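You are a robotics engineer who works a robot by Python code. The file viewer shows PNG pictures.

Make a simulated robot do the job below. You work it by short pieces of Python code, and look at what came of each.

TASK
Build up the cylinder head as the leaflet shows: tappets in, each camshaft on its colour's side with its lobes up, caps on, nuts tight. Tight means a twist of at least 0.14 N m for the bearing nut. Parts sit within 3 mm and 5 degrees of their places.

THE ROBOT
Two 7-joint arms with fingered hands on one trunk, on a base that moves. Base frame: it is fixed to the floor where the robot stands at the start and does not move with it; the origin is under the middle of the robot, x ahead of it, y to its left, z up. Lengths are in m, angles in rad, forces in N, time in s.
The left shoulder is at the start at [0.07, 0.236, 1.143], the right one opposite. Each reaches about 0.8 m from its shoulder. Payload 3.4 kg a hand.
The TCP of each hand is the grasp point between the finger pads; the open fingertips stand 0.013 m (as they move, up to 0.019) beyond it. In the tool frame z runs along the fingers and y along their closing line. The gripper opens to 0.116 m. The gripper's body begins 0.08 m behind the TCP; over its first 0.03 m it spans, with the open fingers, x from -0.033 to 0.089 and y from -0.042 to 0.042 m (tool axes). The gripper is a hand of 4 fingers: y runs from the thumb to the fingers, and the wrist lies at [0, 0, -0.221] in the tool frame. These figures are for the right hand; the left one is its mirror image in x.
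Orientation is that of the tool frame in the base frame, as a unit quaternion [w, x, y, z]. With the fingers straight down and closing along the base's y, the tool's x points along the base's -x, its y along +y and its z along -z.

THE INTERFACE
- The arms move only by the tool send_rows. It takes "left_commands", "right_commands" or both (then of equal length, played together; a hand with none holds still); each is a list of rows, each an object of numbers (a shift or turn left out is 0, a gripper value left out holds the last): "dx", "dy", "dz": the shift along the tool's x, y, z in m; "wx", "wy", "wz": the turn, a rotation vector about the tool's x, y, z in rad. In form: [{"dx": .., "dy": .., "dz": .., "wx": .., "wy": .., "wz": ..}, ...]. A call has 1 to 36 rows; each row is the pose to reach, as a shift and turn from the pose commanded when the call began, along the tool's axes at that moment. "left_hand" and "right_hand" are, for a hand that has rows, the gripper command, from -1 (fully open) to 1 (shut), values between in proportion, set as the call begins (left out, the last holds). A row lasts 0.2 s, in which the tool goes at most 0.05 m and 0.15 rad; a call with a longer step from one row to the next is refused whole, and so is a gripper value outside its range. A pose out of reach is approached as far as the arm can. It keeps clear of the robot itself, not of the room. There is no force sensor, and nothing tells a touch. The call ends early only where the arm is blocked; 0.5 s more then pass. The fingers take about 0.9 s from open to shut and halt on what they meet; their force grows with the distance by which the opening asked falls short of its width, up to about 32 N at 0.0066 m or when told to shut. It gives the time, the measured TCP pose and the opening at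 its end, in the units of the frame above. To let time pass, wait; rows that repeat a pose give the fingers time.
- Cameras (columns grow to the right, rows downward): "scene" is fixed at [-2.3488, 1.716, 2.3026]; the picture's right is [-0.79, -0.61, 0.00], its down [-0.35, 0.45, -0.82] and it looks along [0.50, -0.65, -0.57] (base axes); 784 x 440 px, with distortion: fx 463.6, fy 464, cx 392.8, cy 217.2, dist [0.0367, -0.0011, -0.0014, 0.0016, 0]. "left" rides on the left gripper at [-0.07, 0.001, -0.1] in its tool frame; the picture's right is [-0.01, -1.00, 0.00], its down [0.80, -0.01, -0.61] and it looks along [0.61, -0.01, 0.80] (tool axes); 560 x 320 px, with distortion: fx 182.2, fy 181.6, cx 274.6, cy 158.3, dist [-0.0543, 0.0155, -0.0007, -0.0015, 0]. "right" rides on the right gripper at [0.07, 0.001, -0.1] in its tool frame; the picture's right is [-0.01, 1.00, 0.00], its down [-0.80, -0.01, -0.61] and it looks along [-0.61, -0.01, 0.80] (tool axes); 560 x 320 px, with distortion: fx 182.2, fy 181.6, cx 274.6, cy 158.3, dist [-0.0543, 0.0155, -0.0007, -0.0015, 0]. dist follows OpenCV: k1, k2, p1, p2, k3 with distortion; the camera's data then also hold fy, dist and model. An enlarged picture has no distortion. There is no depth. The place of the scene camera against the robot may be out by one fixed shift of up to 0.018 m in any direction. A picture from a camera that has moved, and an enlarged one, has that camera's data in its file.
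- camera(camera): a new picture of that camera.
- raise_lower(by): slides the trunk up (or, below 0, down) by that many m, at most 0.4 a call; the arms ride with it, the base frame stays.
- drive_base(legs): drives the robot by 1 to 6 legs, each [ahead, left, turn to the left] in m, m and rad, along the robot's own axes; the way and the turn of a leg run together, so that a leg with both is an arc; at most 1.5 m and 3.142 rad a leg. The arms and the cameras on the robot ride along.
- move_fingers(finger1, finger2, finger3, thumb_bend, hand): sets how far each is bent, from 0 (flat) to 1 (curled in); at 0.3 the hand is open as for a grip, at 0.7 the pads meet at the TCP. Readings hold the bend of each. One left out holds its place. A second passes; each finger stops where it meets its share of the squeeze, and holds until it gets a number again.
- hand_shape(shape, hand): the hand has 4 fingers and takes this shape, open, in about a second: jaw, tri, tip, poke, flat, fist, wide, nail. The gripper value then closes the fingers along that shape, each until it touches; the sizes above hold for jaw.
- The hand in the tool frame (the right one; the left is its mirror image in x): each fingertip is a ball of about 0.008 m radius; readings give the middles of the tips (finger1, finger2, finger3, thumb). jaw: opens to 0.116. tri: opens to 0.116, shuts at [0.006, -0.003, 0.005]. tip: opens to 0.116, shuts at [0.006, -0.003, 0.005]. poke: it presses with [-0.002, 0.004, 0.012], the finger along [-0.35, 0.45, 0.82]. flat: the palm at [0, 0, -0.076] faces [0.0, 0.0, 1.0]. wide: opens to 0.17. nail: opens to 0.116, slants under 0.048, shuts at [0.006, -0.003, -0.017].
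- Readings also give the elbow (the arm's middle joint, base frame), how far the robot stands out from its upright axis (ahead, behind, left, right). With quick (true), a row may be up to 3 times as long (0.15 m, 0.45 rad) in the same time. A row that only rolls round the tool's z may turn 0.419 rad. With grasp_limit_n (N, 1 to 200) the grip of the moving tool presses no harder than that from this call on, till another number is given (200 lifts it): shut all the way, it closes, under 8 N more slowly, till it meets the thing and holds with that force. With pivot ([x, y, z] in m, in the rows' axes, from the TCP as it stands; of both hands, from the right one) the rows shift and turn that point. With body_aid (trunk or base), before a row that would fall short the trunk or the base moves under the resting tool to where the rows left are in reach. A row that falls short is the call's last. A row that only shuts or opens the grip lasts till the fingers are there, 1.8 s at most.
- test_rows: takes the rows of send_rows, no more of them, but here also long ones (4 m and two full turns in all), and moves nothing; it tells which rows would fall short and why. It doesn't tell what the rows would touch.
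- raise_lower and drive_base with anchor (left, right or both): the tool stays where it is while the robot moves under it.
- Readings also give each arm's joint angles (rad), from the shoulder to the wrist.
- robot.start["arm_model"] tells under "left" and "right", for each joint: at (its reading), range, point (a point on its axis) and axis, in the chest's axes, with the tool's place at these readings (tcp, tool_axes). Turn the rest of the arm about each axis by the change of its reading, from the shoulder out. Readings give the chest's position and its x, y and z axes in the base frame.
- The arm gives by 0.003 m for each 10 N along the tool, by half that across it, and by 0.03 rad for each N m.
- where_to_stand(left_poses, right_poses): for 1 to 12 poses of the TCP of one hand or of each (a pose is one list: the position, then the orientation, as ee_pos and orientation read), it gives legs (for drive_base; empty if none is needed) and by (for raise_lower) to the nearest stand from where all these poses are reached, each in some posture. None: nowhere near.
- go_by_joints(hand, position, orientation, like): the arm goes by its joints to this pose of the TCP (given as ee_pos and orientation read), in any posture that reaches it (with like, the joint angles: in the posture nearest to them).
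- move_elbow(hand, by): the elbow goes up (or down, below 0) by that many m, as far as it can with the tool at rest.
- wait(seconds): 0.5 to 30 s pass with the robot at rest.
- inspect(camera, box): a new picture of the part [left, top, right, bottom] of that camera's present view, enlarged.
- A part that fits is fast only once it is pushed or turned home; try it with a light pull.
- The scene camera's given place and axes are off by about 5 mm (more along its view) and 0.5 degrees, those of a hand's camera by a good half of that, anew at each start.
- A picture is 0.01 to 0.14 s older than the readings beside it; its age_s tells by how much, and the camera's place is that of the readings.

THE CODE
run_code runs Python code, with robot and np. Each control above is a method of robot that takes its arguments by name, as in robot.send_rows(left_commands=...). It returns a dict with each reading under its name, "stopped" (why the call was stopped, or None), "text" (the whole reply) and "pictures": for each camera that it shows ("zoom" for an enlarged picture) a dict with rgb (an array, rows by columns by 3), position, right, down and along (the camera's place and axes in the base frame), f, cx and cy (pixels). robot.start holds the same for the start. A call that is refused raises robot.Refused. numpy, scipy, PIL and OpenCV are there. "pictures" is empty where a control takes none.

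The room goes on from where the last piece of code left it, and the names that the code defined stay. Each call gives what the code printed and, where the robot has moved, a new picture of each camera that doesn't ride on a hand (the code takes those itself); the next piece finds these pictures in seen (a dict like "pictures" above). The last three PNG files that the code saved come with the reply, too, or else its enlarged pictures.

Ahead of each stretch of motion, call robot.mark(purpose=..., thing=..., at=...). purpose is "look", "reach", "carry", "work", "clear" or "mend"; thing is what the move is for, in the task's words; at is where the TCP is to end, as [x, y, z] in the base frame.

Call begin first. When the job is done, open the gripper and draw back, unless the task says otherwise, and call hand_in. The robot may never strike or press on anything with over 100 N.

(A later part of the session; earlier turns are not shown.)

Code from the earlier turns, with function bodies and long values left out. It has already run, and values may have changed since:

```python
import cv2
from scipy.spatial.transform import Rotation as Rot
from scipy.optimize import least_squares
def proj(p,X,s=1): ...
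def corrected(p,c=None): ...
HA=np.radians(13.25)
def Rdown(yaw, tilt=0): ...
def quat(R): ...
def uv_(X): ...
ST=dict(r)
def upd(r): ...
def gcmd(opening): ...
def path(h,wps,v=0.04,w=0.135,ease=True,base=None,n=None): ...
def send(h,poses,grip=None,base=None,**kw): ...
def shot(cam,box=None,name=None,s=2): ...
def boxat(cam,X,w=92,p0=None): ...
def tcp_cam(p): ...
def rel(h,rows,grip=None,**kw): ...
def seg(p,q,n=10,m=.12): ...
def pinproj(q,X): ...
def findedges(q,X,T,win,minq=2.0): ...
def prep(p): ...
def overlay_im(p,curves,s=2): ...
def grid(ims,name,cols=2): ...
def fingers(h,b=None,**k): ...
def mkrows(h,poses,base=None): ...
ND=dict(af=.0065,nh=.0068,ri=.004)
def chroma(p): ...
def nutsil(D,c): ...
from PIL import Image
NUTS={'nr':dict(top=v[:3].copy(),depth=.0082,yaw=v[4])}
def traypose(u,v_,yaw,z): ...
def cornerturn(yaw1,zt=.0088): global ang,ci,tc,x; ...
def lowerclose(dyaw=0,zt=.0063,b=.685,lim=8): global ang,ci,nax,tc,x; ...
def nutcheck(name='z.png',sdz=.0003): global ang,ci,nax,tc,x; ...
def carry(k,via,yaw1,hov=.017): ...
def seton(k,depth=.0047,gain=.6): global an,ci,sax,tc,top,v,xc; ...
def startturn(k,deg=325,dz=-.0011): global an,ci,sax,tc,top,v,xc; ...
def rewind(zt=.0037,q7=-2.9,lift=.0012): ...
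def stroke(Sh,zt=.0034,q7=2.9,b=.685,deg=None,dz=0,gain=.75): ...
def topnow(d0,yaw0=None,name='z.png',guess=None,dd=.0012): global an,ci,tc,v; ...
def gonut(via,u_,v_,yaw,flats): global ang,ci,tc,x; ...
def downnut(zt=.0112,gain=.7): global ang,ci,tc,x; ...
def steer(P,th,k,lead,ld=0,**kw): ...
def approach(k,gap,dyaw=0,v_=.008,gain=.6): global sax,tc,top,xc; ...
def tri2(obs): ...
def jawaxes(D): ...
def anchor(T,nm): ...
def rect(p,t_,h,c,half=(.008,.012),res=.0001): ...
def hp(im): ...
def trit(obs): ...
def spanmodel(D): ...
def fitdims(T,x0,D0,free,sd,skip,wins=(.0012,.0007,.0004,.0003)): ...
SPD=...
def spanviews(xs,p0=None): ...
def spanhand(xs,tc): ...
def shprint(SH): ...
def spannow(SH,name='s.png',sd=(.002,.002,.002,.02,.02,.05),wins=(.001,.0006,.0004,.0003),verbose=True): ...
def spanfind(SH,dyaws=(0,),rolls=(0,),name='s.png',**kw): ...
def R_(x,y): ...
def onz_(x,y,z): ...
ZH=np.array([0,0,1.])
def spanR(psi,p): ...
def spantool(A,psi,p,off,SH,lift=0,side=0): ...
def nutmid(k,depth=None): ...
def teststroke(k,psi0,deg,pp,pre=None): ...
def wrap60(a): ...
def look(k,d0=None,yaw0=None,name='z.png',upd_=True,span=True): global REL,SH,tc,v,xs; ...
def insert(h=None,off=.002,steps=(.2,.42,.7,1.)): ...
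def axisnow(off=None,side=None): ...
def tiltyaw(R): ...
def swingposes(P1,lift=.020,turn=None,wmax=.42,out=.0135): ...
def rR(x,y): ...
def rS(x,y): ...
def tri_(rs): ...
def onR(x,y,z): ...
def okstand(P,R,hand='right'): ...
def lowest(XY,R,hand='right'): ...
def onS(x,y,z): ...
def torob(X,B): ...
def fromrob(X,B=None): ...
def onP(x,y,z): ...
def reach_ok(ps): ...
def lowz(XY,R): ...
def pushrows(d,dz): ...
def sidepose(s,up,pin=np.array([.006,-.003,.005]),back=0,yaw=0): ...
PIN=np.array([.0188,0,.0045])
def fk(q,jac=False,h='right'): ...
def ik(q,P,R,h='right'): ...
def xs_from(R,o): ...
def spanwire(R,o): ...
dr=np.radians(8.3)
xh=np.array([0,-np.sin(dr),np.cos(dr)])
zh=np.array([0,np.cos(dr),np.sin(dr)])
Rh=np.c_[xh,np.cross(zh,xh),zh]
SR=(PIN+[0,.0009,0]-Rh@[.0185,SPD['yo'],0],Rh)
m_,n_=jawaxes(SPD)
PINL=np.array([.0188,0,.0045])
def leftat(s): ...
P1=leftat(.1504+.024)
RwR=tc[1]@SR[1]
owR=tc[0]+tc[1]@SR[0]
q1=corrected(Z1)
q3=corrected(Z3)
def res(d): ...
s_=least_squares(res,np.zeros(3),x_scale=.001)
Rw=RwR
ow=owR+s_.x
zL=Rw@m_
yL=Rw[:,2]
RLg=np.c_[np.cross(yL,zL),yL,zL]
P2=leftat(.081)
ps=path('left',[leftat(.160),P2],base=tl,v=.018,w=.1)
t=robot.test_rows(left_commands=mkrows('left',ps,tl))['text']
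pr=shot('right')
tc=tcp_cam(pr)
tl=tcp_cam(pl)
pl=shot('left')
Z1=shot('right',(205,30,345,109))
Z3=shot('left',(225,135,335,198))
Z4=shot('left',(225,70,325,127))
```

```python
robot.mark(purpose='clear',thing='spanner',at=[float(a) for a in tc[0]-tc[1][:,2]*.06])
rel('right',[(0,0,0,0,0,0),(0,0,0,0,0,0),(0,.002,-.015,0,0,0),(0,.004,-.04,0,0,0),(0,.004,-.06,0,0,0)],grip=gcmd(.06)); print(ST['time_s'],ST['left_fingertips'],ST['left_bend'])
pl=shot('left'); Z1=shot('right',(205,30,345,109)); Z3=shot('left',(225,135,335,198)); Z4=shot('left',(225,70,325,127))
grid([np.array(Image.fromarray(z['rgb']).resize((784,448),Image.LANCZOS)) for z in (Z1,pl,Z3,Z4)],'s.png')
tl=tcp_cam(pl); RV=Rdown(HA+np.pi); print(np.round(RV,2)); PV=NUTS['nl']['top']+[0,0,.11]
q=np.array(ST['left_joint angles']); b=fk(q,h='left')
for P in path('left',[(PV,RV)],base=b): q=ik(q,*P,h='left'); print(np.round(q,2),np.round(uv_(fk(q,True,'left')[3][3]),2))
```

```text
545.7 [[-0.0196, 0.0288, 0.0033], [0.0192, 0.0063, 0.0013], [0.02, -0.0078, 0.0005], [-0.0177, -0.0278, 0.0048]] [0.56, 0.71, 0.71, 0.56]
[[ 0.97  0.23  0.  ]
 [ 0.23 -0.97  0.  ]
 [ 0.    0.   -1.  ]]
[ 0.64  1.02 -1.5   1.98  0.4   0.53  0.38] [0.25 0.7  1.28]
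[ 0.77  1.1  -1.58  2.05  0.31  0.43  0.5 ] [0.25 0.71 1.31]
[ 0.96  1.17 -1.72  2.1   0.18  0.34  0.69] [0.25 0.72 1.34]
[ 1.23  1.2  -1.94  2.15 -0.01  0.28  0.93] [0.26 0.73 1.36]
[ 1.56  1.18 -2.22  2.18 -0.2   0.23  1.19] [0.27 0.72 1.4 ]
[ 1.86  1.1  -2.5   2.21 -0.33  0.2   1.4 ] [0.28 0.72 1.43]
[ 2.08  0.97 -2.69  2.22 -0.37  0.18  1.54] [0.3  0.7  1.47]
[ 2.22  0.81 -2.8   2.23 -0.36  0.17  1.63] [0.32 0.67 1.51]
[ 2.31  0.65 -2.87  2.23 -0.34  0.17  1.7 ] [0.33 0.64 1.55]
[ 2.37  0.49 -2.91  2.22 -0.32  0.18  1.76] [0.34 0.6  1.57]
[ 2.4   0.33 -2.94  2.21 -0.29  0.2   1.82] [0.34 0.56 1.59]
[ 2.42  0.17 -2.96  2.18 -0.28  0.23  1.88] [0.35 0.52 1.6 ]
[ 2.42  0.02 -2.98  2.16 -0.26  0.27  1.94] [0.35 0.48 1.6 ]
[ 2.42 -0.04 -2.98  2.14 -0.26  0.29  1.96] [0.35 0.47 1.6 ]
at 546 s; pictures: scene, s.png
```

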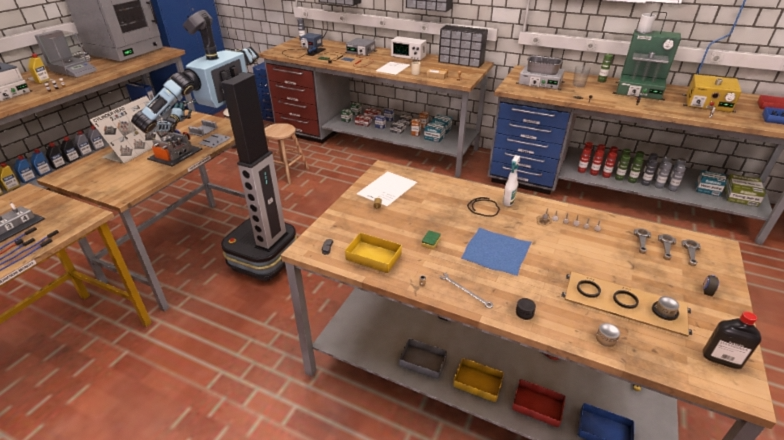

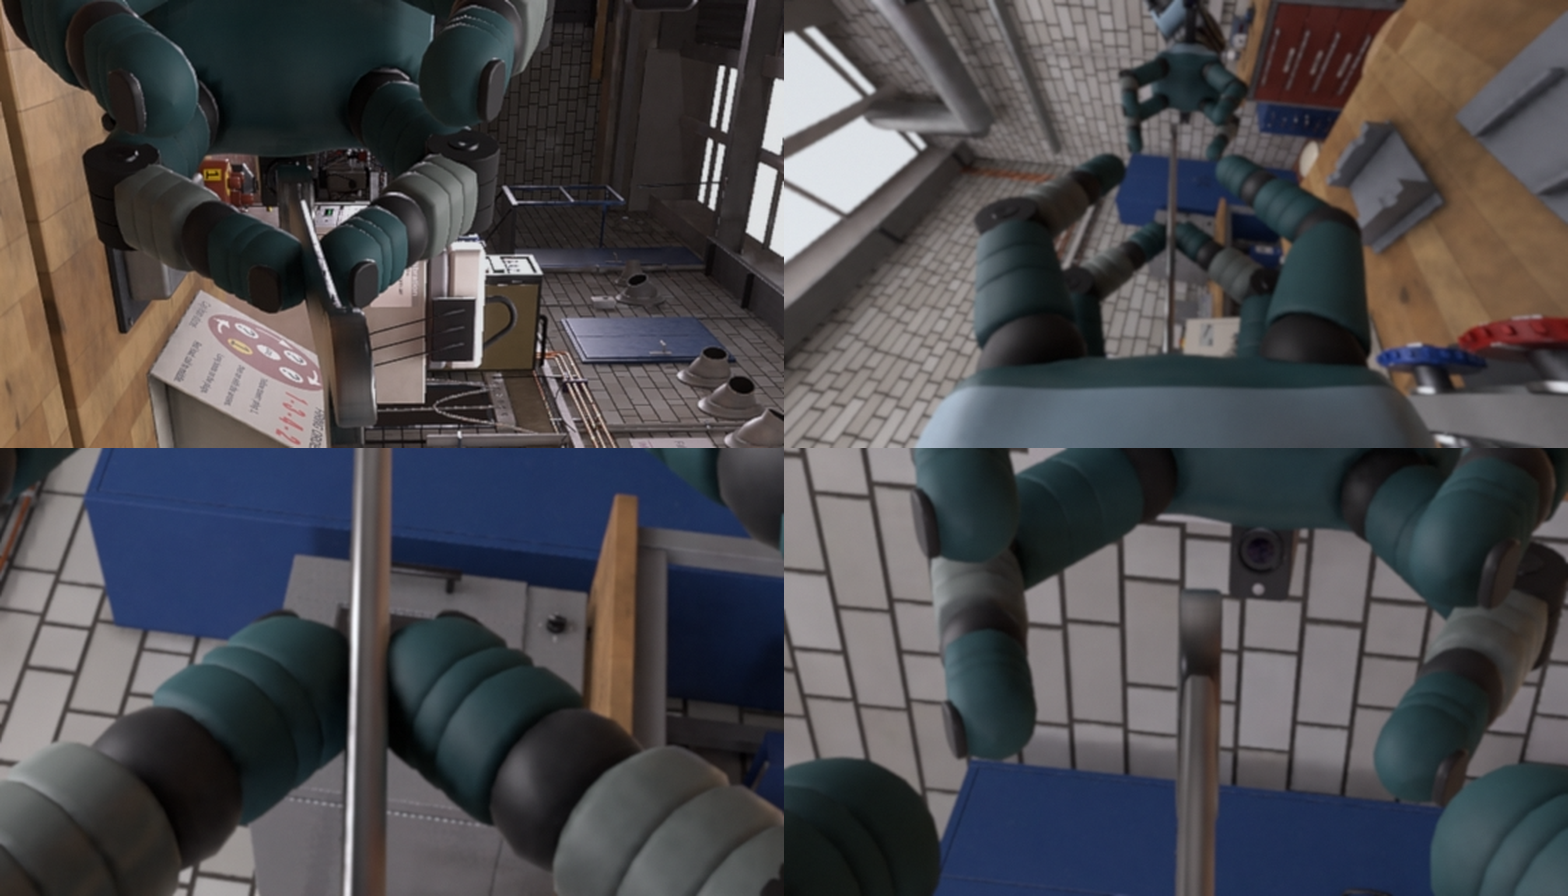

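```python
def RVl(az): return Rdown(HA+np.radians(az))   # left camera toward table azimuth az
for k in ('nl','fl','fr','nr'):
    fl_=(np.degrees(NUTS[k]['yaw']-HA))%60 if k!='nl' else 11.8
    for az in (fl_+120,fl_+180):
        q=ik([1.3,.7,-1.45,2.0,-1.7,1.25,2.4],NUTS[k]['top']+[0,0,.095],RVl(az),'left'); print(k,round(az,1),np.round(q,2),np.round(uv_(fk(q,True,'left')[3][3]),2))
PV=NUTS['nl']['top']+[0,0,.135]; RV=RVl(191.8); qt=ik([1.3,.7,-1.45,2.0,-1.7,1.25,2.6],PV,RV,'left'); q0=np.array(ST['left_joint angles'])
for s in np.linspace(0,1,11):
    P,R=fk(q0+(qt-q0)*s,h='left'); print(np.round(uv_(P),3),'jaw',np.round(uv_(P+R@[0,0,.09]),3))
```

```text
nl 131.8 [ 1.29  0.98 -1.64  2.12 -1.87  1.4   1.9 ] [0.31 0.69 1.36]
nl 191.8 [ 1.25  0.98 -1.59  2.12 -1.88  1.42  2.94] [0.31 0.69 1.36]
fl 139.9 [ 1.33  0.7  -1.59  1.54 -1.75  1.4   1.73] [0.37 0.63 1.36]
fl 199.9 [ 1.3   0.7  -1.54  1.54 -1.78  1.42  2.77] [0.36 0.63 1.36]
fr 129.0 [ 1.35  0.35 -1.62  1.37 -1.75  1.41  1.72] [0.41 0.55 1.36]
fr 189.0 [ 1.32  0.35 -1.57  1.37 -1.79  1.44  2.76] [0.4  0.55 1.35]
nr 130.7 [ 1.32  0.54 -1.67  1.95 -1.86  1.44  2.14] [0.39 0.6  1.35]
nr 190.7 [ 1.26  0.55 -1.61  1.95 -1.89  1.48  3.17] [0.38 0.6  1.34]
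[0.439 0.247 1.154] jaw [0.463 0.161 1.167]
[0.414 0.238 1.186] jaw [0.421 0.15  1.203]
[0.383 0.235 1.203] jaw [0.372 0.147 1.219]
[0.353 0.238 1.206] jaw [0.325 0.153 1.214]
[0.328 0.249 1.196] jaw [0.286 0.17  1.191]
[0.314 0.268 1.176] jaw [0.264 0.197 1.154]
[0.315 0.293 1.152] jaw [0.262 0.233 1.111]
[0.331 0.323 1.129] jaw [0.283 0.277 1.069]
[0.362 0.357 1.113] jaw [0.325 0.326 1.037]
[0.405 0.393 1.11 ] jaw [0.385 0.378 1.024]
[0.455 0.429 1.123] jaw [0.455 0.429 1.033]
at 546 s; pictures: none, as the robot has not moved
```

```python
for sd_ in ([1.5,.9,-1.85,2.1,-1.9,1.3,2.8],[1.7,.85,-2.05,2.1,-1.9,1.2,2.7]):
    qt=ik(sd_,PV,RV,'left'); print(np.round(qt,2),np.round(uv_(fk(qt,True,'left')[3][3]),2))
for s in np.linspace(0,1,11):
    P,R=fk(q0+(qt-q0)*s,h='left'); print(np.round(uv_(P),3),'jaw',np.round(uv_(P+R@[0,0,.09]),3))
robot.mark(purpose='carry',thing='spanner',at=[float(a) for a in PV])
upd(robot.go_by_joints(hand='left',position=[float(a) for a in PV],orientation=quat(RV),like=[float(a) for a in qt])); print(ST['time_s'],ST['left_joint angles'],ST['left_fingertips'])
pl=shot('left'); pr=shot('right'); Z4=shot('left',(225,60,325,117))
grid([np.array(Image.fromarray(z['rgb']).resize((784,448),Image.LANCZOS)) for z in (pl,pr,Z4)],'s.png')
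```

```text
[ 1.54  0.99 -1.78  2.17 -1.72  1.39  2.97] [0.32 0.69 1.4 ]
[ 1.72  0.96 -1.98  2.17 -1.66  1.29  2.98] [0.32 0.69 1.43]
[0.439 0.247 1.154] jaw [0.463 0.161 1.167]
[0.413 0.235 1.181] jaw [0.42  0.146 1.196]
[0.384 0.229 1.195] jaw [0.373 0.141 1.207]
[0.355 0.232 1.196] jaw [0.329 0.146 1.2  ]
[0.333 0.243 1.186] jaw [0.293 0.163 1.176]
[0.321 0.262 1.168] jaw [0.273 0.191 1.141]
[0.322 0.287 1.146] jaw [0.272 0.228 1.101]
[0.338 0.319 1.126] jaw [0.292 0.273 1.063]
[0.367 0.355 1.112] jaw [0.331 0.324 1.035]
[0.407 0.392 1.11 ] jaw [0.388 0.377 1.024]
[0.455 0.429 1.123] jaw [0.455 0.429 1.033]
548.8 [1.655, 0.979, -1.908, 2.176, -1.686, 1.323, 2.978] [[-0.0196, 0.0288, 0.0033], [0.0192, 0.0063, 0.0013], [0.02, -0.0078, 0.0005], [-0.0177, -0.0278, 0.0048]]
at 549 s; pictures: scene, s.png
```

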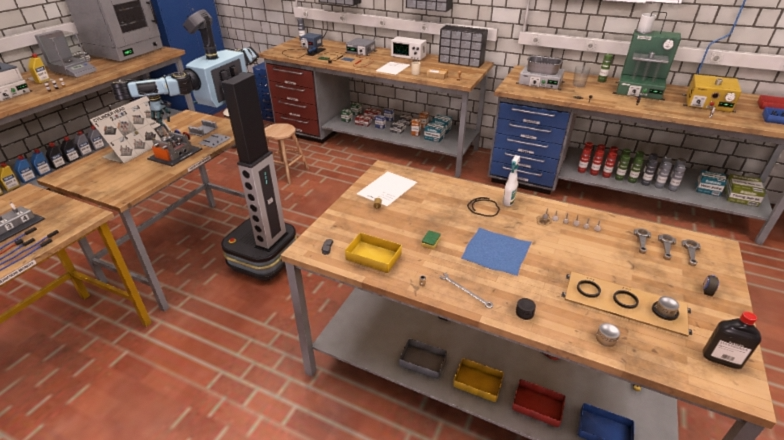

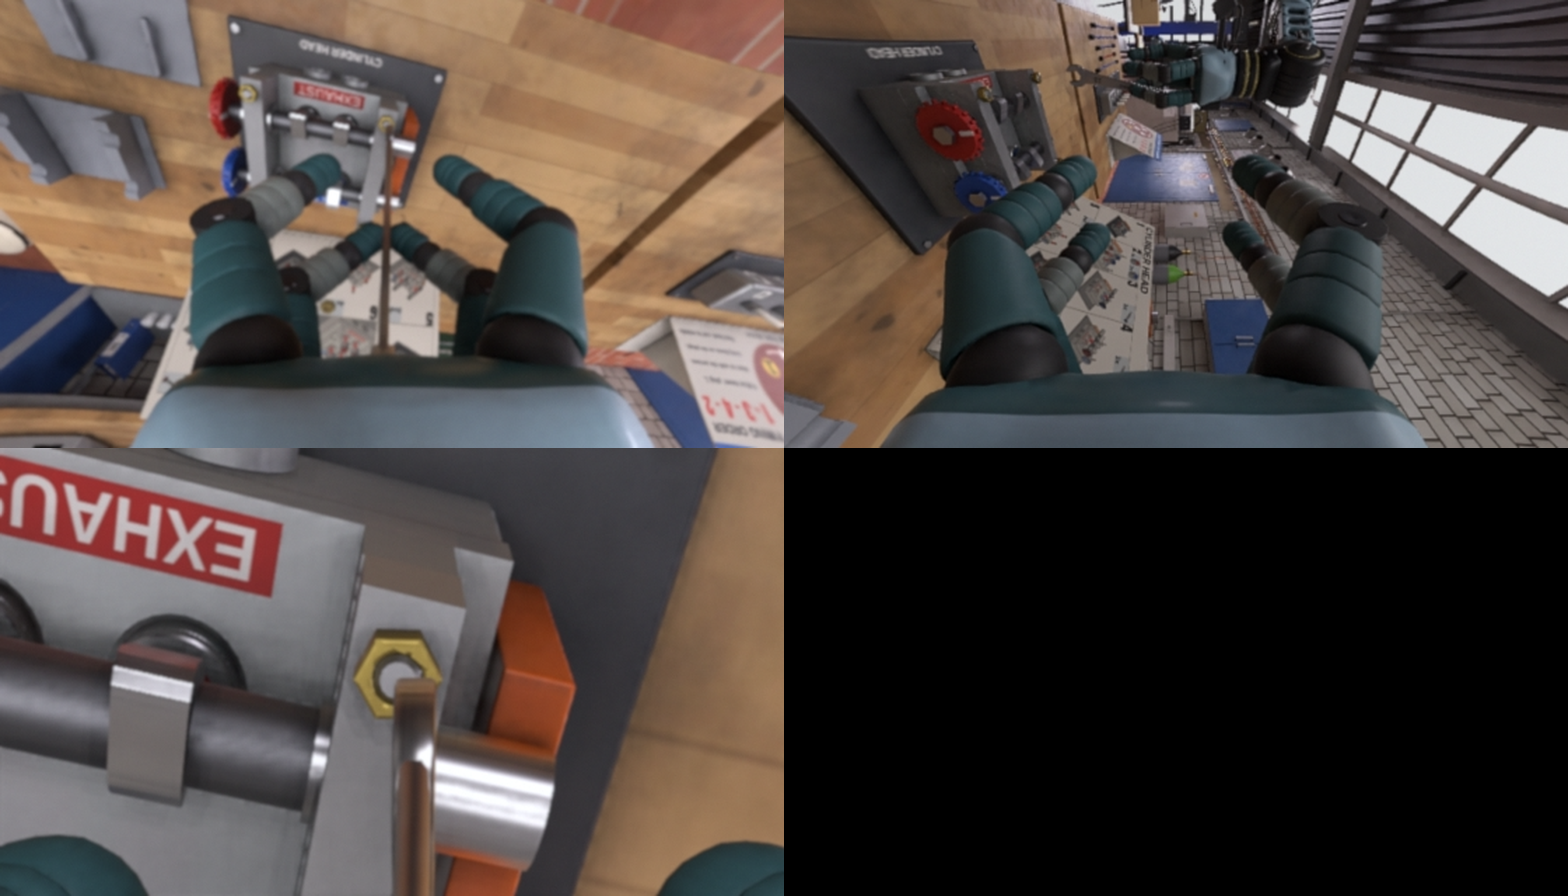

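```python
tl=tcp_cam(shot('left')); Jp=tl[0]+tl[1]@[0,0,.085]
Za=shot('right',boxat('right',Jp-[0,0,.025],w=60)); Zb=shot('right',boxat('right',tl[0],w=130)); print(Za['rgb'].shape,uv_(Za['position']))
grid([np.array(Image.fromarray(z['rgb']).resize((1120,640),Image.LANCZOS)) for z in (Za,Zb)],'s.png',cols=1)
```

```text
(318, 560, 3) [0.4083 0.0222 1.166 ]
at 549 s; pictures: s.png
```

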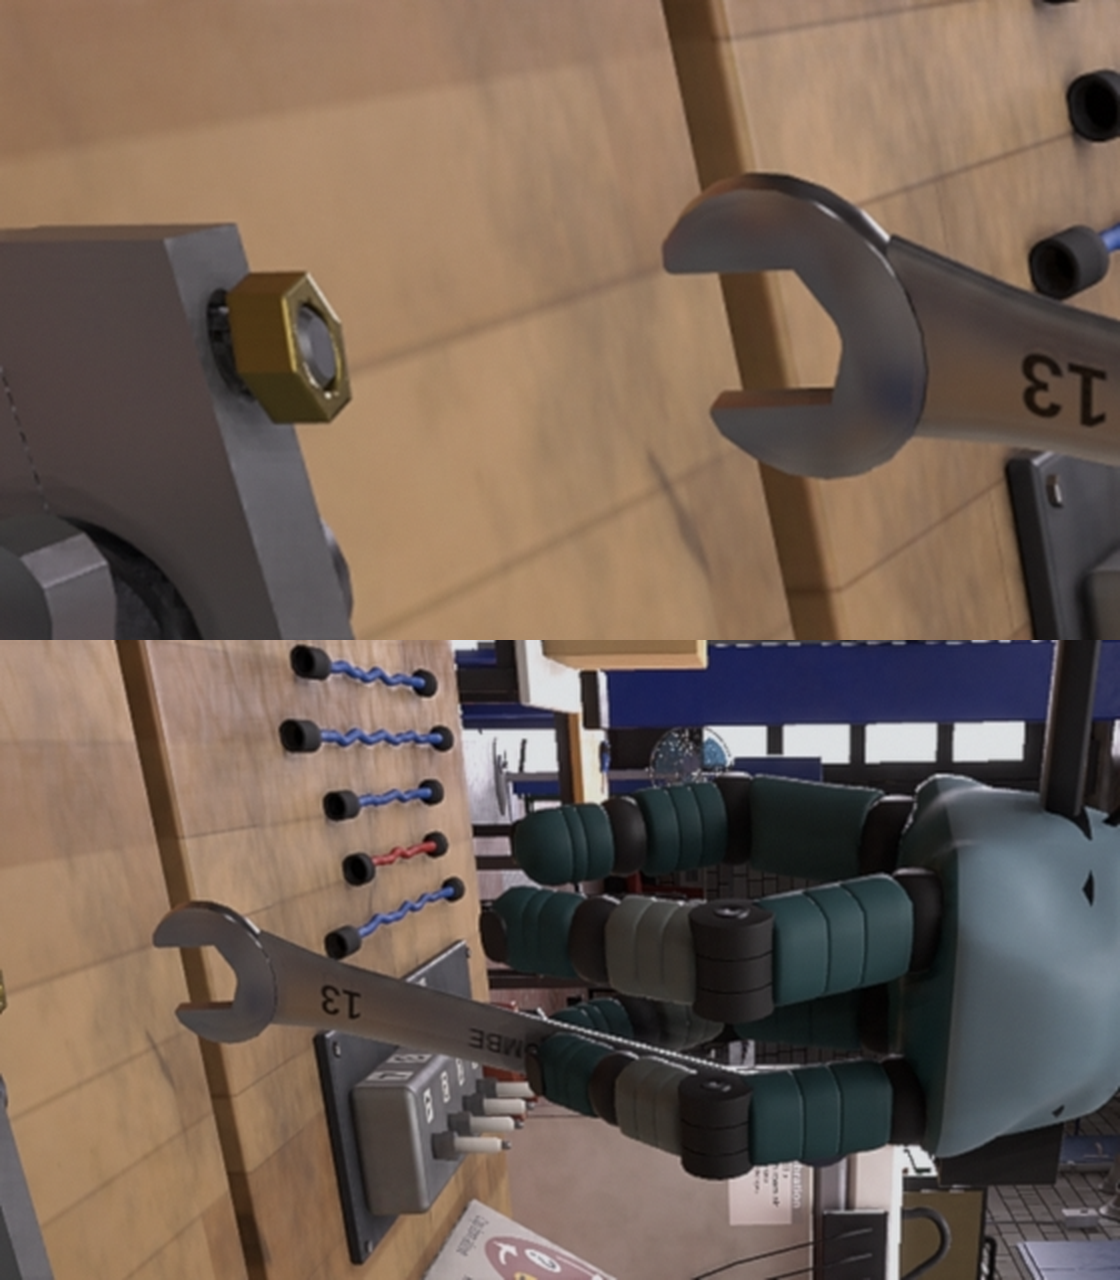

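```python
m_,n_=jawaxes(SPD)
# jaw frame: X across the flats, Y face normal (text side), Z along the opening (down when working); equals the left tool's axes nominally
JF=np.c_[np.cross(ZH,m_),ZH,m_]
def forkpts(c,cam):
    "edges in the jaw frame as seen from c"
    M=spanmodel(SPD); out=[]
    if cam=='right':
        f='T' if c[1]>0 else 'B'
        for a in M:
            if a[:4] in ('jaw'+f,'thr'+f,'out'+f): out.append((M[a][0]@JF,M[a][1]@JF))
        for s in (1,-1):
            a=seg((.038,SPD['yo']+s*.0072,0),(.062,SPD['yo']+s*.0069,0),10,.02); out.append((a[0]@JF,a[1]@JF))
    else:
        C=np.array([0,0,-SPD['oc']]); d=c-C; a0=np.arctan2(d[0],-d[2]); at=a0-np.arccos(SPD['R']/np.hypot(d[0],d[2]))
        t=np.linspace(at+.45,a0-.15,16)
        for y in (.0027,-.0027): out.append((C+np.c_[SPD['R']*np.sin(t),0*t+y,-SPD['R']*np.cos(t)],np.c_[np.cos(t),0*t,np.sin(t)]))
        P=C+SPD['R']*np.array([np.sin(at),0,-np.cos(at)]); out.append(seg(P+[0,-.002,0],P+[0,.002,0],8,.02))
    return np.vstack([a[0] for a in out]),np.vstack([a[1] for a in out])
def nutpts(c):
    M=nutsil(ND,c); L=[M[a] for a in M if not a.startswith('hole')]
    return np.vstack([a[0] for a in L]),np.vstack([a[1] for a in L])
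def occl(X,c,Rf,of,mg=.0005):
    "nut points hidden by the jaw"
    A=(X-of)@Rf; cc=(c-of)@Rf; hid=np.zeros(len(X),bool); u=(cc-A)/np.linalg.norm(cc-A,axis=1)[:,None]
    for t in np.arange(0,.05,.0007):
        P=A+u*t; hid|=(np.abs(P[:,1])<.0027+mg)&(np.hypot(P[:,0],P[:,2]+SPD['oc'])<SPD['R']+mg)&(P[:,2]<.0097+mg)&~((np.abs(P[:,0])<.0069-mg)&(P[:,2]>-.0042))
    return hid
def occn(X,c,Nb,mg=.0003):
    "jaw points hidden by the nut"
    hid=np.zeros(len(X),bool); u=(c-X)/np.linalg.norm(c-X,axis=1)[:,None]
    for t in np.arange(.001,.03,.0007):
        P=X+u*t-Nb; hid|=(np.hypot(P[:,0],P[:,1])<.0070+mg)&(P[:,2]>-mg)&(P[:,2]<.0065+mg)
    return hid
def fitgen(Q,build,z0,sd,wins,zi=None,minq=2.0):
    z=(z0 if zi is None else zi).copy()
    for win in wins:
        G=build(z,None); E=[]
        for j,(vi,X,T,ok) in enumerate(G):
            idx=np.nonzero(ok)[0]; e=findedges(Q[vi],X[idx],T[idx],win,minq=minq) if len(idx) else []
            if e: E.append((j,vi,idx[[a[0] for a in e]],np.array([a[1] for a in e]),np.array([a[2] for a in e])))
        zf=z.copy()
        def f(z): G=build(z,zf); return np.concatenate([((pinproj(Q[vi],G[j][1][i])[0]-uv)*n).sum(1)/.6 for j,vi,i,uv,n in E])
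        c=max(1.5,win/.0003)
        def g(z): r=f(z); return np.r_[np.sign(r)*c*np.sqrt(np.log1p((r/c)**2)),(z-z0)/sd*2]
        z=least_squares(g,z,x_scale=sd,max_nfev=25).x
    r=f(z); w=np.exp(-(r/2)**2); cs=np.cumsum([0]+[len(a[2]) for a in E])
    return z,float(w.sum()),[int(round(w[a:b].sum())) for a,b in zip(cs[:-1],cs[1:])]
FK=dict(o=np.array([.0006,-.002,.0815]),R=np.eye(3))   # jaw in the left tool frame
DL=np.zeros(3)                                       # left-camera frame minus right-camera frame
def forklook(k,yaw0=None,name='s.png',wide=False,save=True,w=56,sdo=(.002,.002,.002)):
    global tl,FR,DL,FK
    N=NUTS[k]; pl=shot('left'); pr=shot('right'); tl=tcp_cam(pl); Nb0=N['top']-[0,0,N['depth']]; oL=tl[0]+tl[1]@FK['o']; RL0=tl[1]@FK['R']; mid=(oL-DL+Nb0)/2
    ZR=shot('right',boxat('right',mid+[0,0,.008],w=w,p0=pr)); ZL=shot('left',boxat('left',mid+DL,w=66,p0=pl)); Q=[prep(ZR),prep(ZL),prep(chroma(ZL))]; cR,cL=Q[0]['position'],Q[1]['position']; cache={}
    def un(z): return z[:3],Rot.from_euler('z',z[3]).as_matrix(),z[4:7],RL0@Rot.from_rotvec(z[7:10]).as_matrix(),z[10:13]
    def build(z,zf):
        Nb,Rn,oF,Rf,dl=un(z); oR=tl[0]+tl[1]@oF-dl
        if zf is None: cache['g']=[nutpts(Rn.T@(cR-Nb)),forkpts(Rf.T@(cR-oR),'right'),nutpts(Rn.T@(cL-Nb-dl)),forkpts(Rf.T@(cL-oR-dl),'left')]
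        g=cache['g']; G=[]
        for j,(vi,R,t) in enumerate(((0,Rn,Nb),(0,Rf,oR),(2,Rn,Nb+dl),(1,Rf,oR+dl))):
            X=g[j][0]@R.T+t; ok=None
            if zf is None: ok=~occl(X,cR,Rf,oR) if j==0 else ~occn(X,cR,Nb) if j==1 else ~occl(X,cL,Rf,oR+dl) if j==2 else np.ones(len(X),bool)
            G.append((vi,X,g[j][1]@R.T,ok))
        return G
    z0=np.r_[Nb0,N['yaw'] if yaw0 is None else yaw0,FK['o'],0,0,0,DL]; sd=np.r_[[.002]*3,.15,sdo,.02,.02,.03,[.003]*3]
    def coarse(z,j,idx,dirs,span):
        "shift one part's picture over a grid to where its edges are strongest"
        G=build(z,None)[j]; q=Q[G[0]]; X,T=G[1][G[3]],G[2][G[3]]; findedges(q,X[:1],T[:1],.001); gx,gy=q['_c']['grad']; H,W=gx.shape[:2]; uv,dep=pinproj(q,X); t=pinproj(q,X+T*1e-4)[0]-uv; t/=np.linalg.norm(t,axis=1)[:,None]; n=np.c_[-t[:,1],t[:,0]]
        px=q['f']/dep.mean(); best=(-1,0,0); r=int(span*px)
        for a in range(-r,r+1):
            for b in range(-r,r+1):
                i=np.clip(np.round(uv[:,1]+b).astype(int),0,H-1); j_=np.clip(np.round(uv[:,0]+a).astype(int),0,W-1)
                s=np.sqrt(np.sqrt(((gx[i,j_]*n[:,:1]+gy[i,j_]*n[:,1:])**2).mean(1))).sum()*(1-.15*(a*a+b*b)/r/r)
                if s>best[0]: best=(s,a,b)
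        return (np.array(q['right'])*best[1]+np.array(q['down'])*best[2])/px
    zi=z0.copy(); sp=.006 if wide else .003
    s0=coarse(zi,0,0,0,sp); s1=coarse(zi,1,0,0,sp); s2=coarse(zi,2,0,0,sp); s3=coarse(zi,3,0,0,sp*.7)
    uR=(Nb0-cR)/np.linalg.norm(Nb0-cR); uL=(Nb0+DL-cL)/np.linalg.norm(Nb0+DL-cL); PR_=np.eye(3)-np.outer(uR,uR); PL_=np.eye(3)-np.outer(uL,uL); O=np.zeros((3,3)); I=np.eye(3)
    A=np.block([[PR_,O,O],[O,PR_,-PR_],[PL_,O,PL_],[O,PL_,O],[.05*I,O,O],[O,.05*I,O],[O,O,.03*I]]); x=np.linalg.lstsq(A,np.r_[PR_@s0,PR_@s1,PL_@s2,PL_@s3,np.zeros(9)],rcond=None)[0]
    zi[:3]+=x[:3]; zi[4:7]+=tl[1].T@x[3:6]; zi[10:13]+=x[6:]
    res=[]
    for dy in ((0,) if not wide else (0,.15,-.15)):
        zj=zi.copy(); zj[3]+=dy; res.append(fitgen(Q,build,z0,sd,(.0008,.0005,.0003),zi=zj))
    z,sc,parts=max(res,key=lambda r:r[1]); Nb,Rn,oF,Rf,dl=un(z); oR=tl[0]+tl[1]@oF-dl
    tip=oR+Rf@[0,0,.006]; xh=np.r_[Rf[:2,0],0]; xh/=np.linalg.norm(xh); yh=np.cross(xh,ZH); d=Nb-tip; fy=np.arctan2(xh[1],xh[0])
    FR=dict(x=d@xh,y=d@yh,gap=(oR+Rf@[0,0,.0097])[2]-Nb[2]-.0065,dyaw=wrap60(np.degrees(z[3]-fy)),xh=xh,yh=yh,axis=Nb+dl,Rf=Rf,o=oR+dl,Nb=Nb,yaw=z[3],z=z)
    print('%s score %d %s | nut base %s flats %.1f | nut from jaw: x %.2f y %.2f, tips over nut top %.2f, dyaw %.1f | jaw tilt x %.1f y %.1f | in hand %s rot %s | DL %s'%(k,sc,parts,np.round(uv_(Nb),4),np.degrees(z[3]-HA)%60,FR['x']*1e3,FR['y']*1e3,FR['gap']*1e3,FR['dyaw'],np.degrees(Rf[:,2]@xh),np.degrees(Rf[:,2]@yh),np.round(oF*1e3,2),np.round(np.degrees(Rot.from_matrix(tl[1].T@Rf).as_rotvec()),1),np.round(dl*1e3,1)))
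    if save: FK=dict(o=oF.copy(),R=tl[1].T@Rf); DL=dl.copy(); N['yaw']=z[3]; N['top']=Nb+[0,0,N['depth']]
    if name:
        G=build(z,None); ims=[]
        for Z,js in ((ZR,(0,1)),(ZL,(2,3))):
            im=np.array(Image.fromarray(Z['rgb']).resize((784,int(Z['rgb'].shape[0]*1.4)),Image.LANCZOS)); im2=im.copy()
            for j in js:
                for u in proj(corrected(Z),G[j][1][G[j][3]],1.4): cv2.circle(im2,(int(u[0]*16),int(u[1]*16)),20,(0,255,0) if j%2==0 else (255,0,255),-1,cv2.LINE_AA,4)
            ims+=[im2,im]
        grid(ims,name)
    return FR
NUTS['nl']['yaw']=HA+np.radians(11.8); NUTS['nl']['depth']=.00703
forklook('nl',wide=True,w=80,sdo=(.003,.003,.004));
```

```text
nl score 193 [50, 71, 45, 28] | nut base [0.4561 0.4289 0.9777] flats 10.9 | nut from jaw: x 0.32 y 2.49, tips over nut top 41.79, dyaw -2.1 | jaw tilt x 0.2 y -1.5 | in hand [ 0.19 -2.05 85.07] rot [ 1.3  0.3 -1.1] | DL [-0.9  0.8  1.1]
at 549 s; pictures: s.png
```

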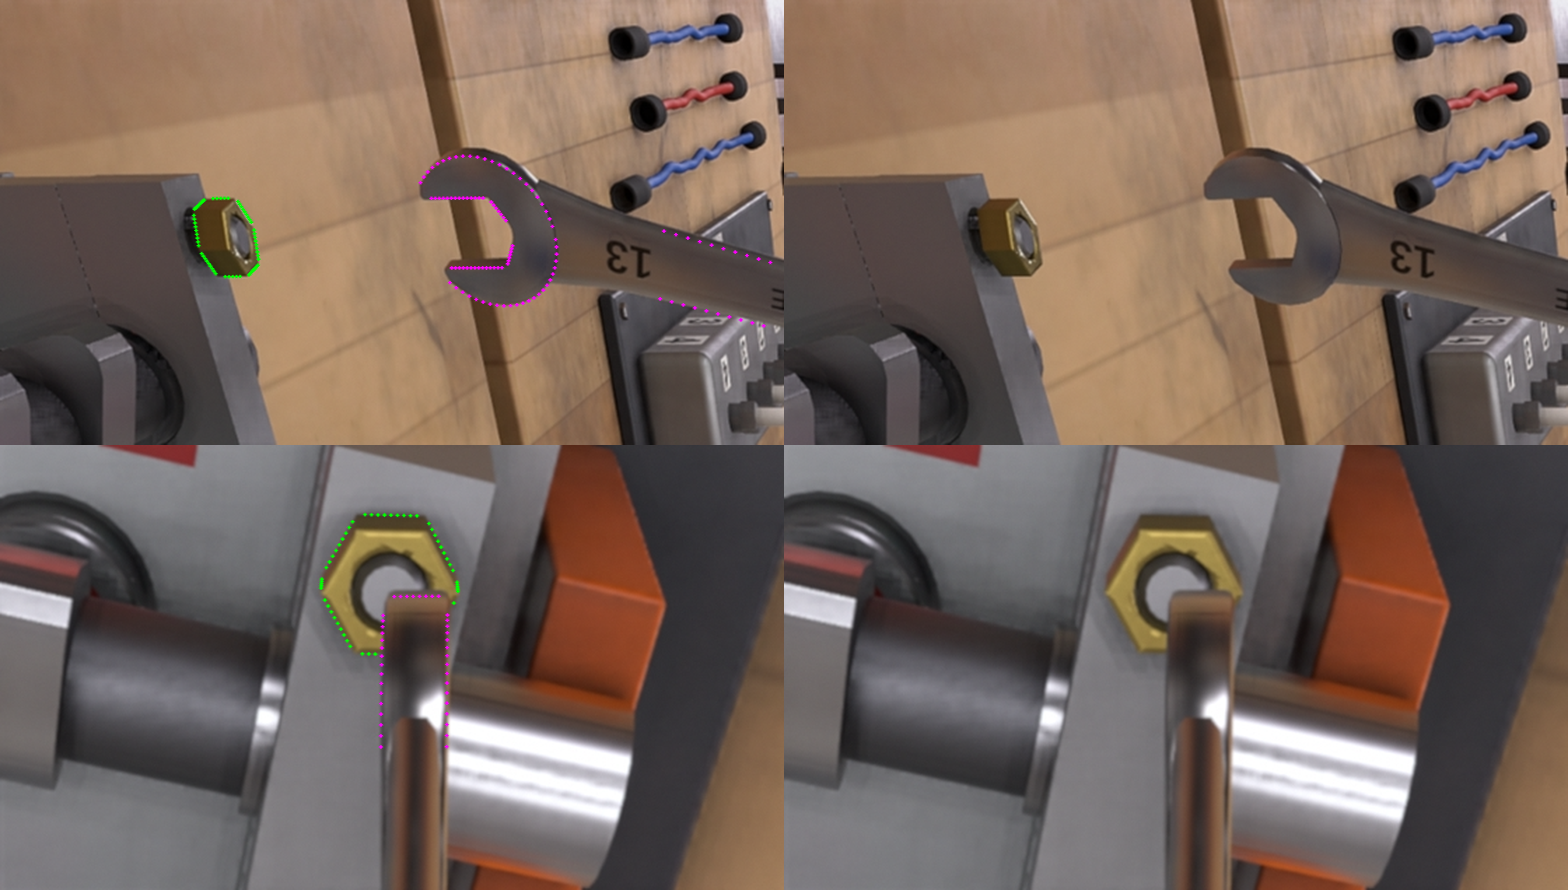

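```python
_fp=forkpts
def forkpts(c,cam):
    X,T=_fp(c,cam); return (X,T) if cam=='right' else (X[:-8],T[:-8])
def forkgoal(gap,g=1.,dyaw=None):
    tip=FR['o']+FR['Rf']@[0,0,.006]; Q=Rot.from_euler('z',np.radians(FR['dyaw'] if dyaw is None else dyaw)).as_matrix()
    return tip+Q@(tl[0]-tip)+g*(FR['xh']*FR['x']+FR['yh']*FR['y'])+ZH*(gap-FR['gap']),Q@tl[1]
P=forkgoal(.002); ps=[(P[0]+ZH*z,P[1]) for z in (.030,.016,.006,.0015,0)]
robot.mark(purpose='work',thing='bearing nut (near left)',at=[float(a) for a in P[0]])
send('left',ps,base=tl); print(ST['time_s'],ST['left_joint angles']); forklook('nl');
```

```text
550.3 [1.571, 0.935, -1.946, 2.126, -1.773, 1.255, 2.957]
nl score 181 [51, 76, 40, 15] | nut base [0.4553 0.4298 0.9787] flats 11.4 | nut from jaw: x -0.49 y -0.37, tips over nut top 3.21, dyaw 0.3 | jaw tilt x 0.7 y -2.5 | in hand [-0.48 -2.26 84.14] rot [ 2.5  0.9 -1.3] | DL [-1.  -1.7  0.9]
at 550 s; pictures: scene, s.png
```

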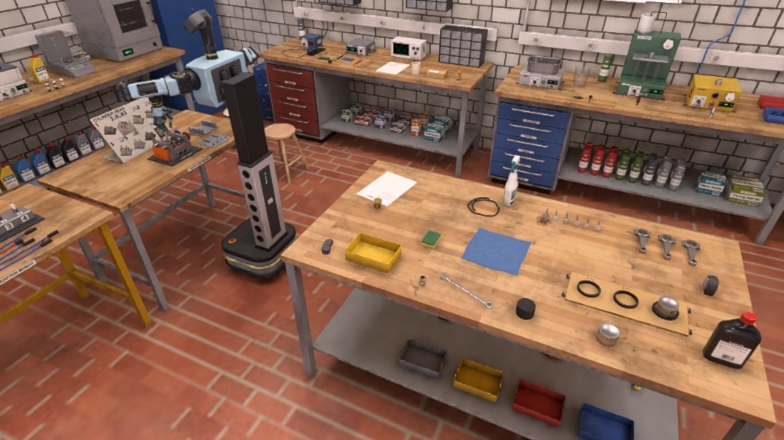

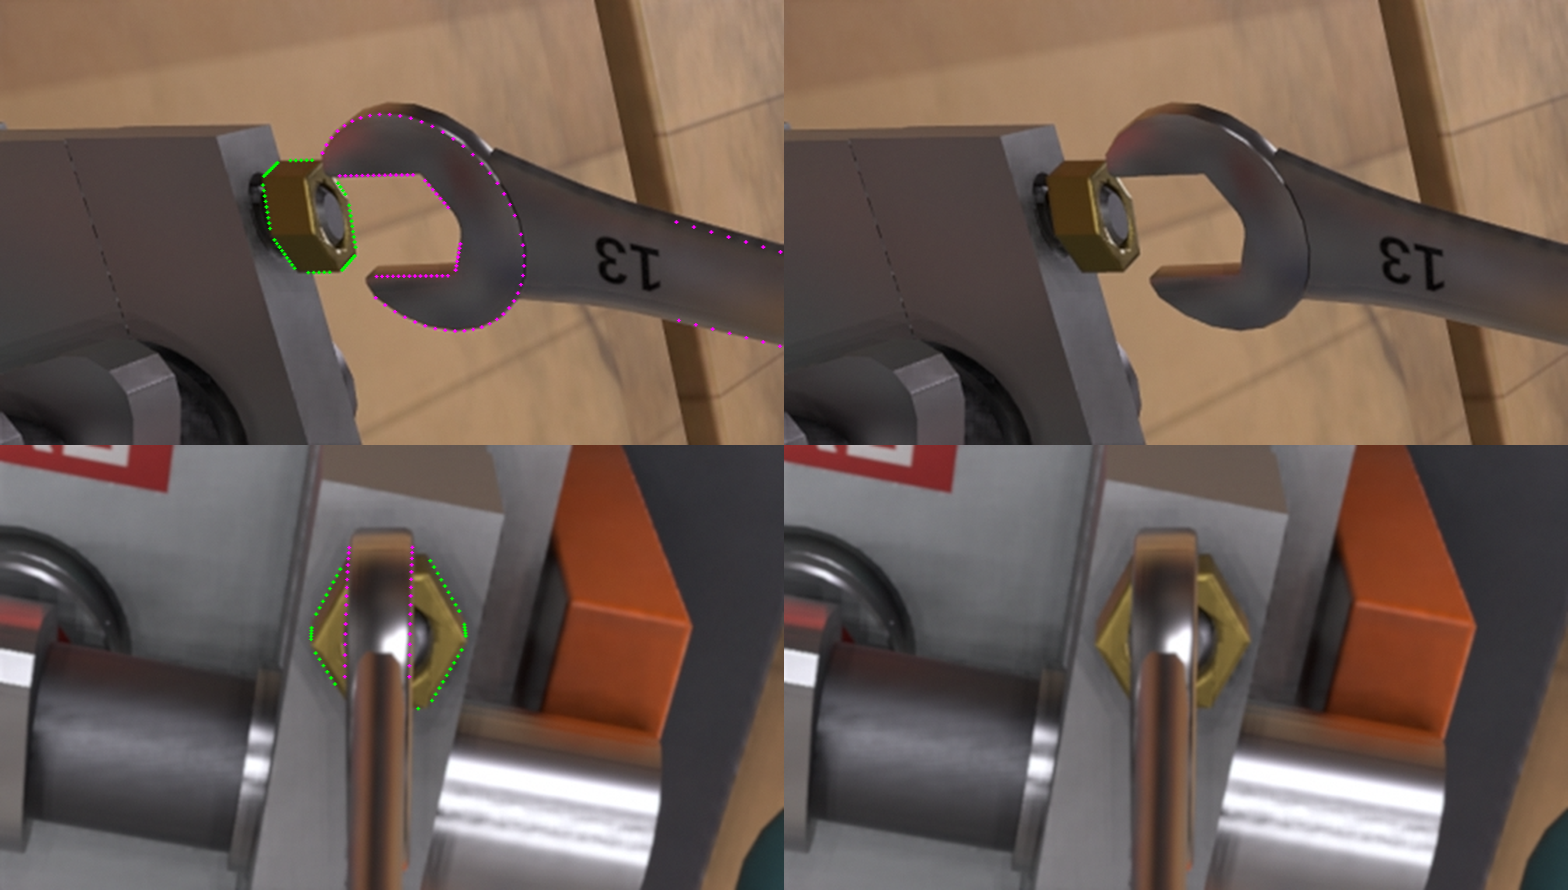

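```python
P=forkgoal(-.002); ps=[(P[0]+ZH*z,P[1]) for z in (.004,.0028,.0013,0)]
send('left',ps,base=tl); print(ST['time_s'],ST['left_fingertips']); forklook('nl');
```

```text
551.5 [[-0.0196, 0.0288, 0.0033], [0.0192, 0.0063, 0.0013], [0.02, -0.0078, 0.0005], [-0.0177, -0.0278, 0.0048]]
nl score 169 [37, 75, 41, 17] | nut base [0.4553 0.4301 0.9785] flats 11.3 | nut from jaw: x 0.04 y 1.15, tips over nut top -2.79, dyaw 0.6 | jaw tilt x 0.5 y -3.4 | in hand [-0.79 -2.34 83.91] rot [ 3.2  0.7 -1. ] | DL [-1.5 -1.5  2.4]
at 552 s; pictures: scene, s.png
```

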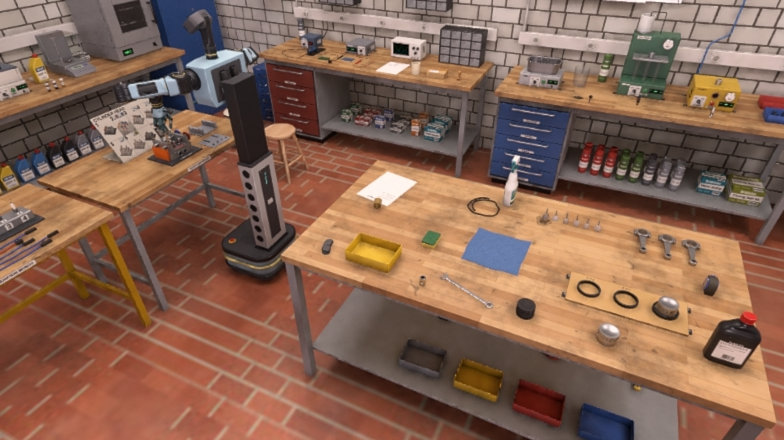

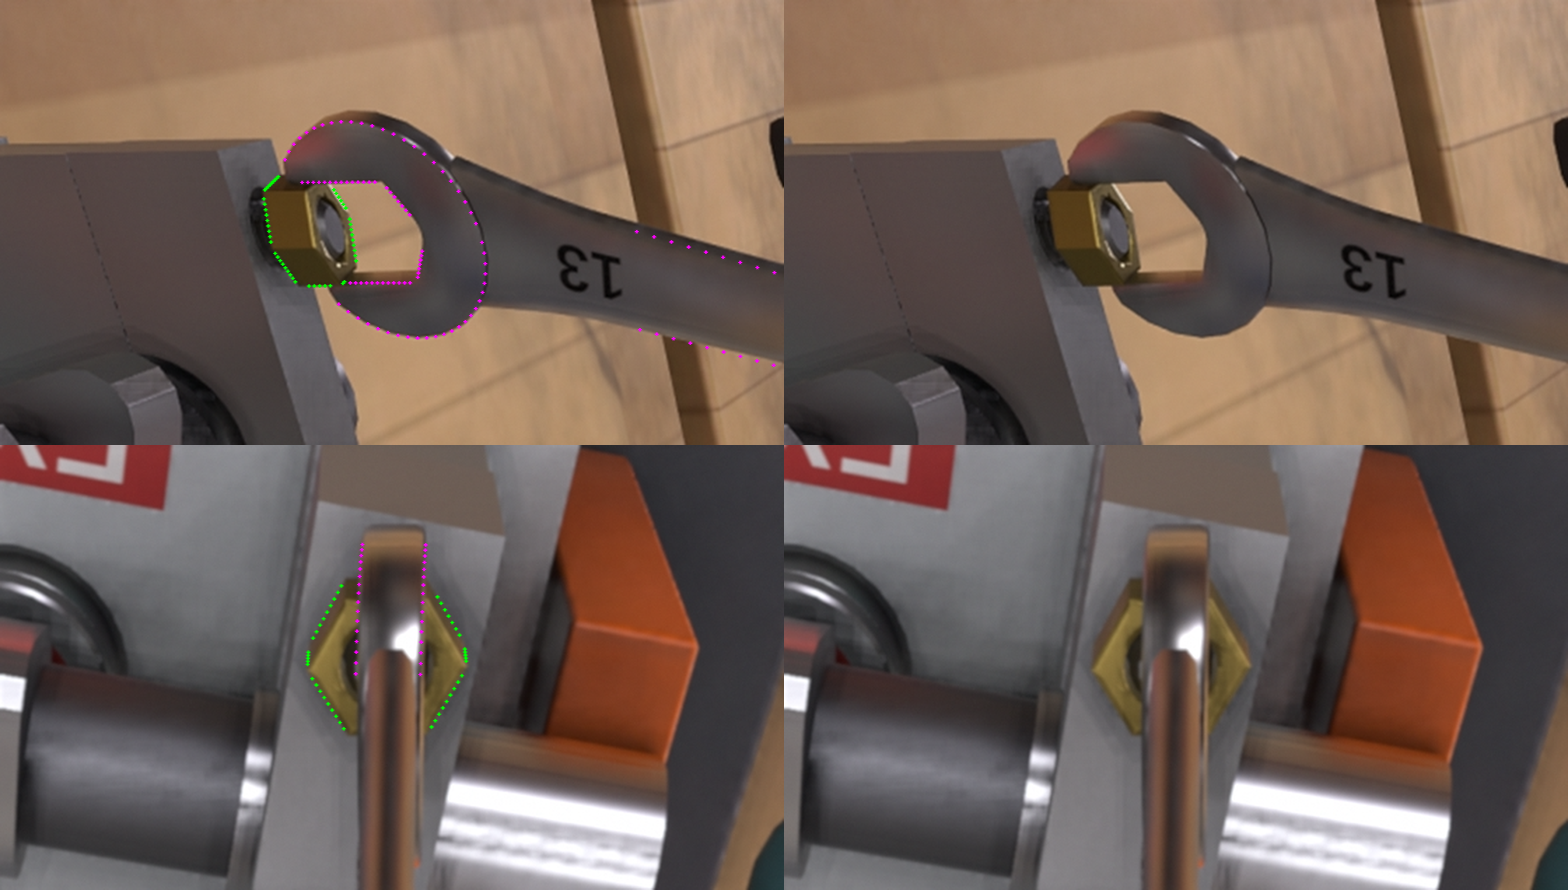

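```python
def forkstroke(k,deg,eng=.0055,step=.3,floor=.0015,**kw):
    "sink to eng below the nut top (tips no nearer the cap than floor) and roll clockwise about the nut's axis"
    N=NUTS[k]; top=.0165-N['depth']; d1=min(N['depth']+deg/360*.00125,.010)
    z0=top+FR['gap']; z1=max(top-eng,floor); z2=max(.0165-d1-eng,floor)
    A=FR['axis']+[0,0,.003]; sh=FR['yh']*FR['y']*.7; base=tl; ps=[]
    if z0-z1>.001: ps=[(tl[0]+sh*.6+ZH*(z1-z0)*.6,tl[1])]
    n=int(np.ceil(np.radians(deg)/step+1.1)); wt=np.ones(n); wt[0]=.4; wt[-1]=.45
    for s in np.cumsum(wt)/wt.sum():
        Q=Rot.from_euler('z',-np.radians(deg)*s).as_matrix(); ps.append((A+Q@(tl[0]+sh-A)+ZH*(z1-z0+(z2-z1)*s),Q@tl[1]))
    robot.mark(purpose='work',thing='bearing nut (%s)'%NAME[k],at=[float(a) for a in ps[-1][0]])
    send('left',ps,base=tl,quick=True,**kw); print('t',ST['time_s'],ST['left_joint angles'],ST['left_fingertips'][1:3])
NAME=dict(nl='near left',fl='far left',fr='far right',nr='near right')
_fl=forklook
def forklook(k,**kw):
    y=FK['o'][1]; w=Rot.from_matrix(FK['R']).as_rotvec(); w[0]=(-y-.0005)/.082; FK['R']=Rot.from_rotvec(w).as_matrix(); return _fl(k,**kw)
forkstroke('nl',325)
NUTS['nl']['depth']+=321/360*.00125; NUTS['nl']['yaw']-=np.radians(321); forklook('nl');
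```

```text
t 556.5 [1.751, 0.867, -2.18, 2.11, -1.717, 1.103, -2.684] [[0.0192, 0.0063, 0.0013], [0.02, -0.0078, 0.0005]]
nl score 123 [17, 53, 35, 18] | nut base [0.4555 0.4308 0.977 ] flats 50.1 | nut from jaw: x 0.79 y -0.34, tips over nut top -5.44, dyaw 1.9 | jaw tilt x -0.0 y -1.5 | in hand [-0.42 -1.53 84.63] rot [ 1.5  0.3 -2.8] | DL [-0.4 -3.2  0.3]
at 556 s; pictures: scene, s.png
```

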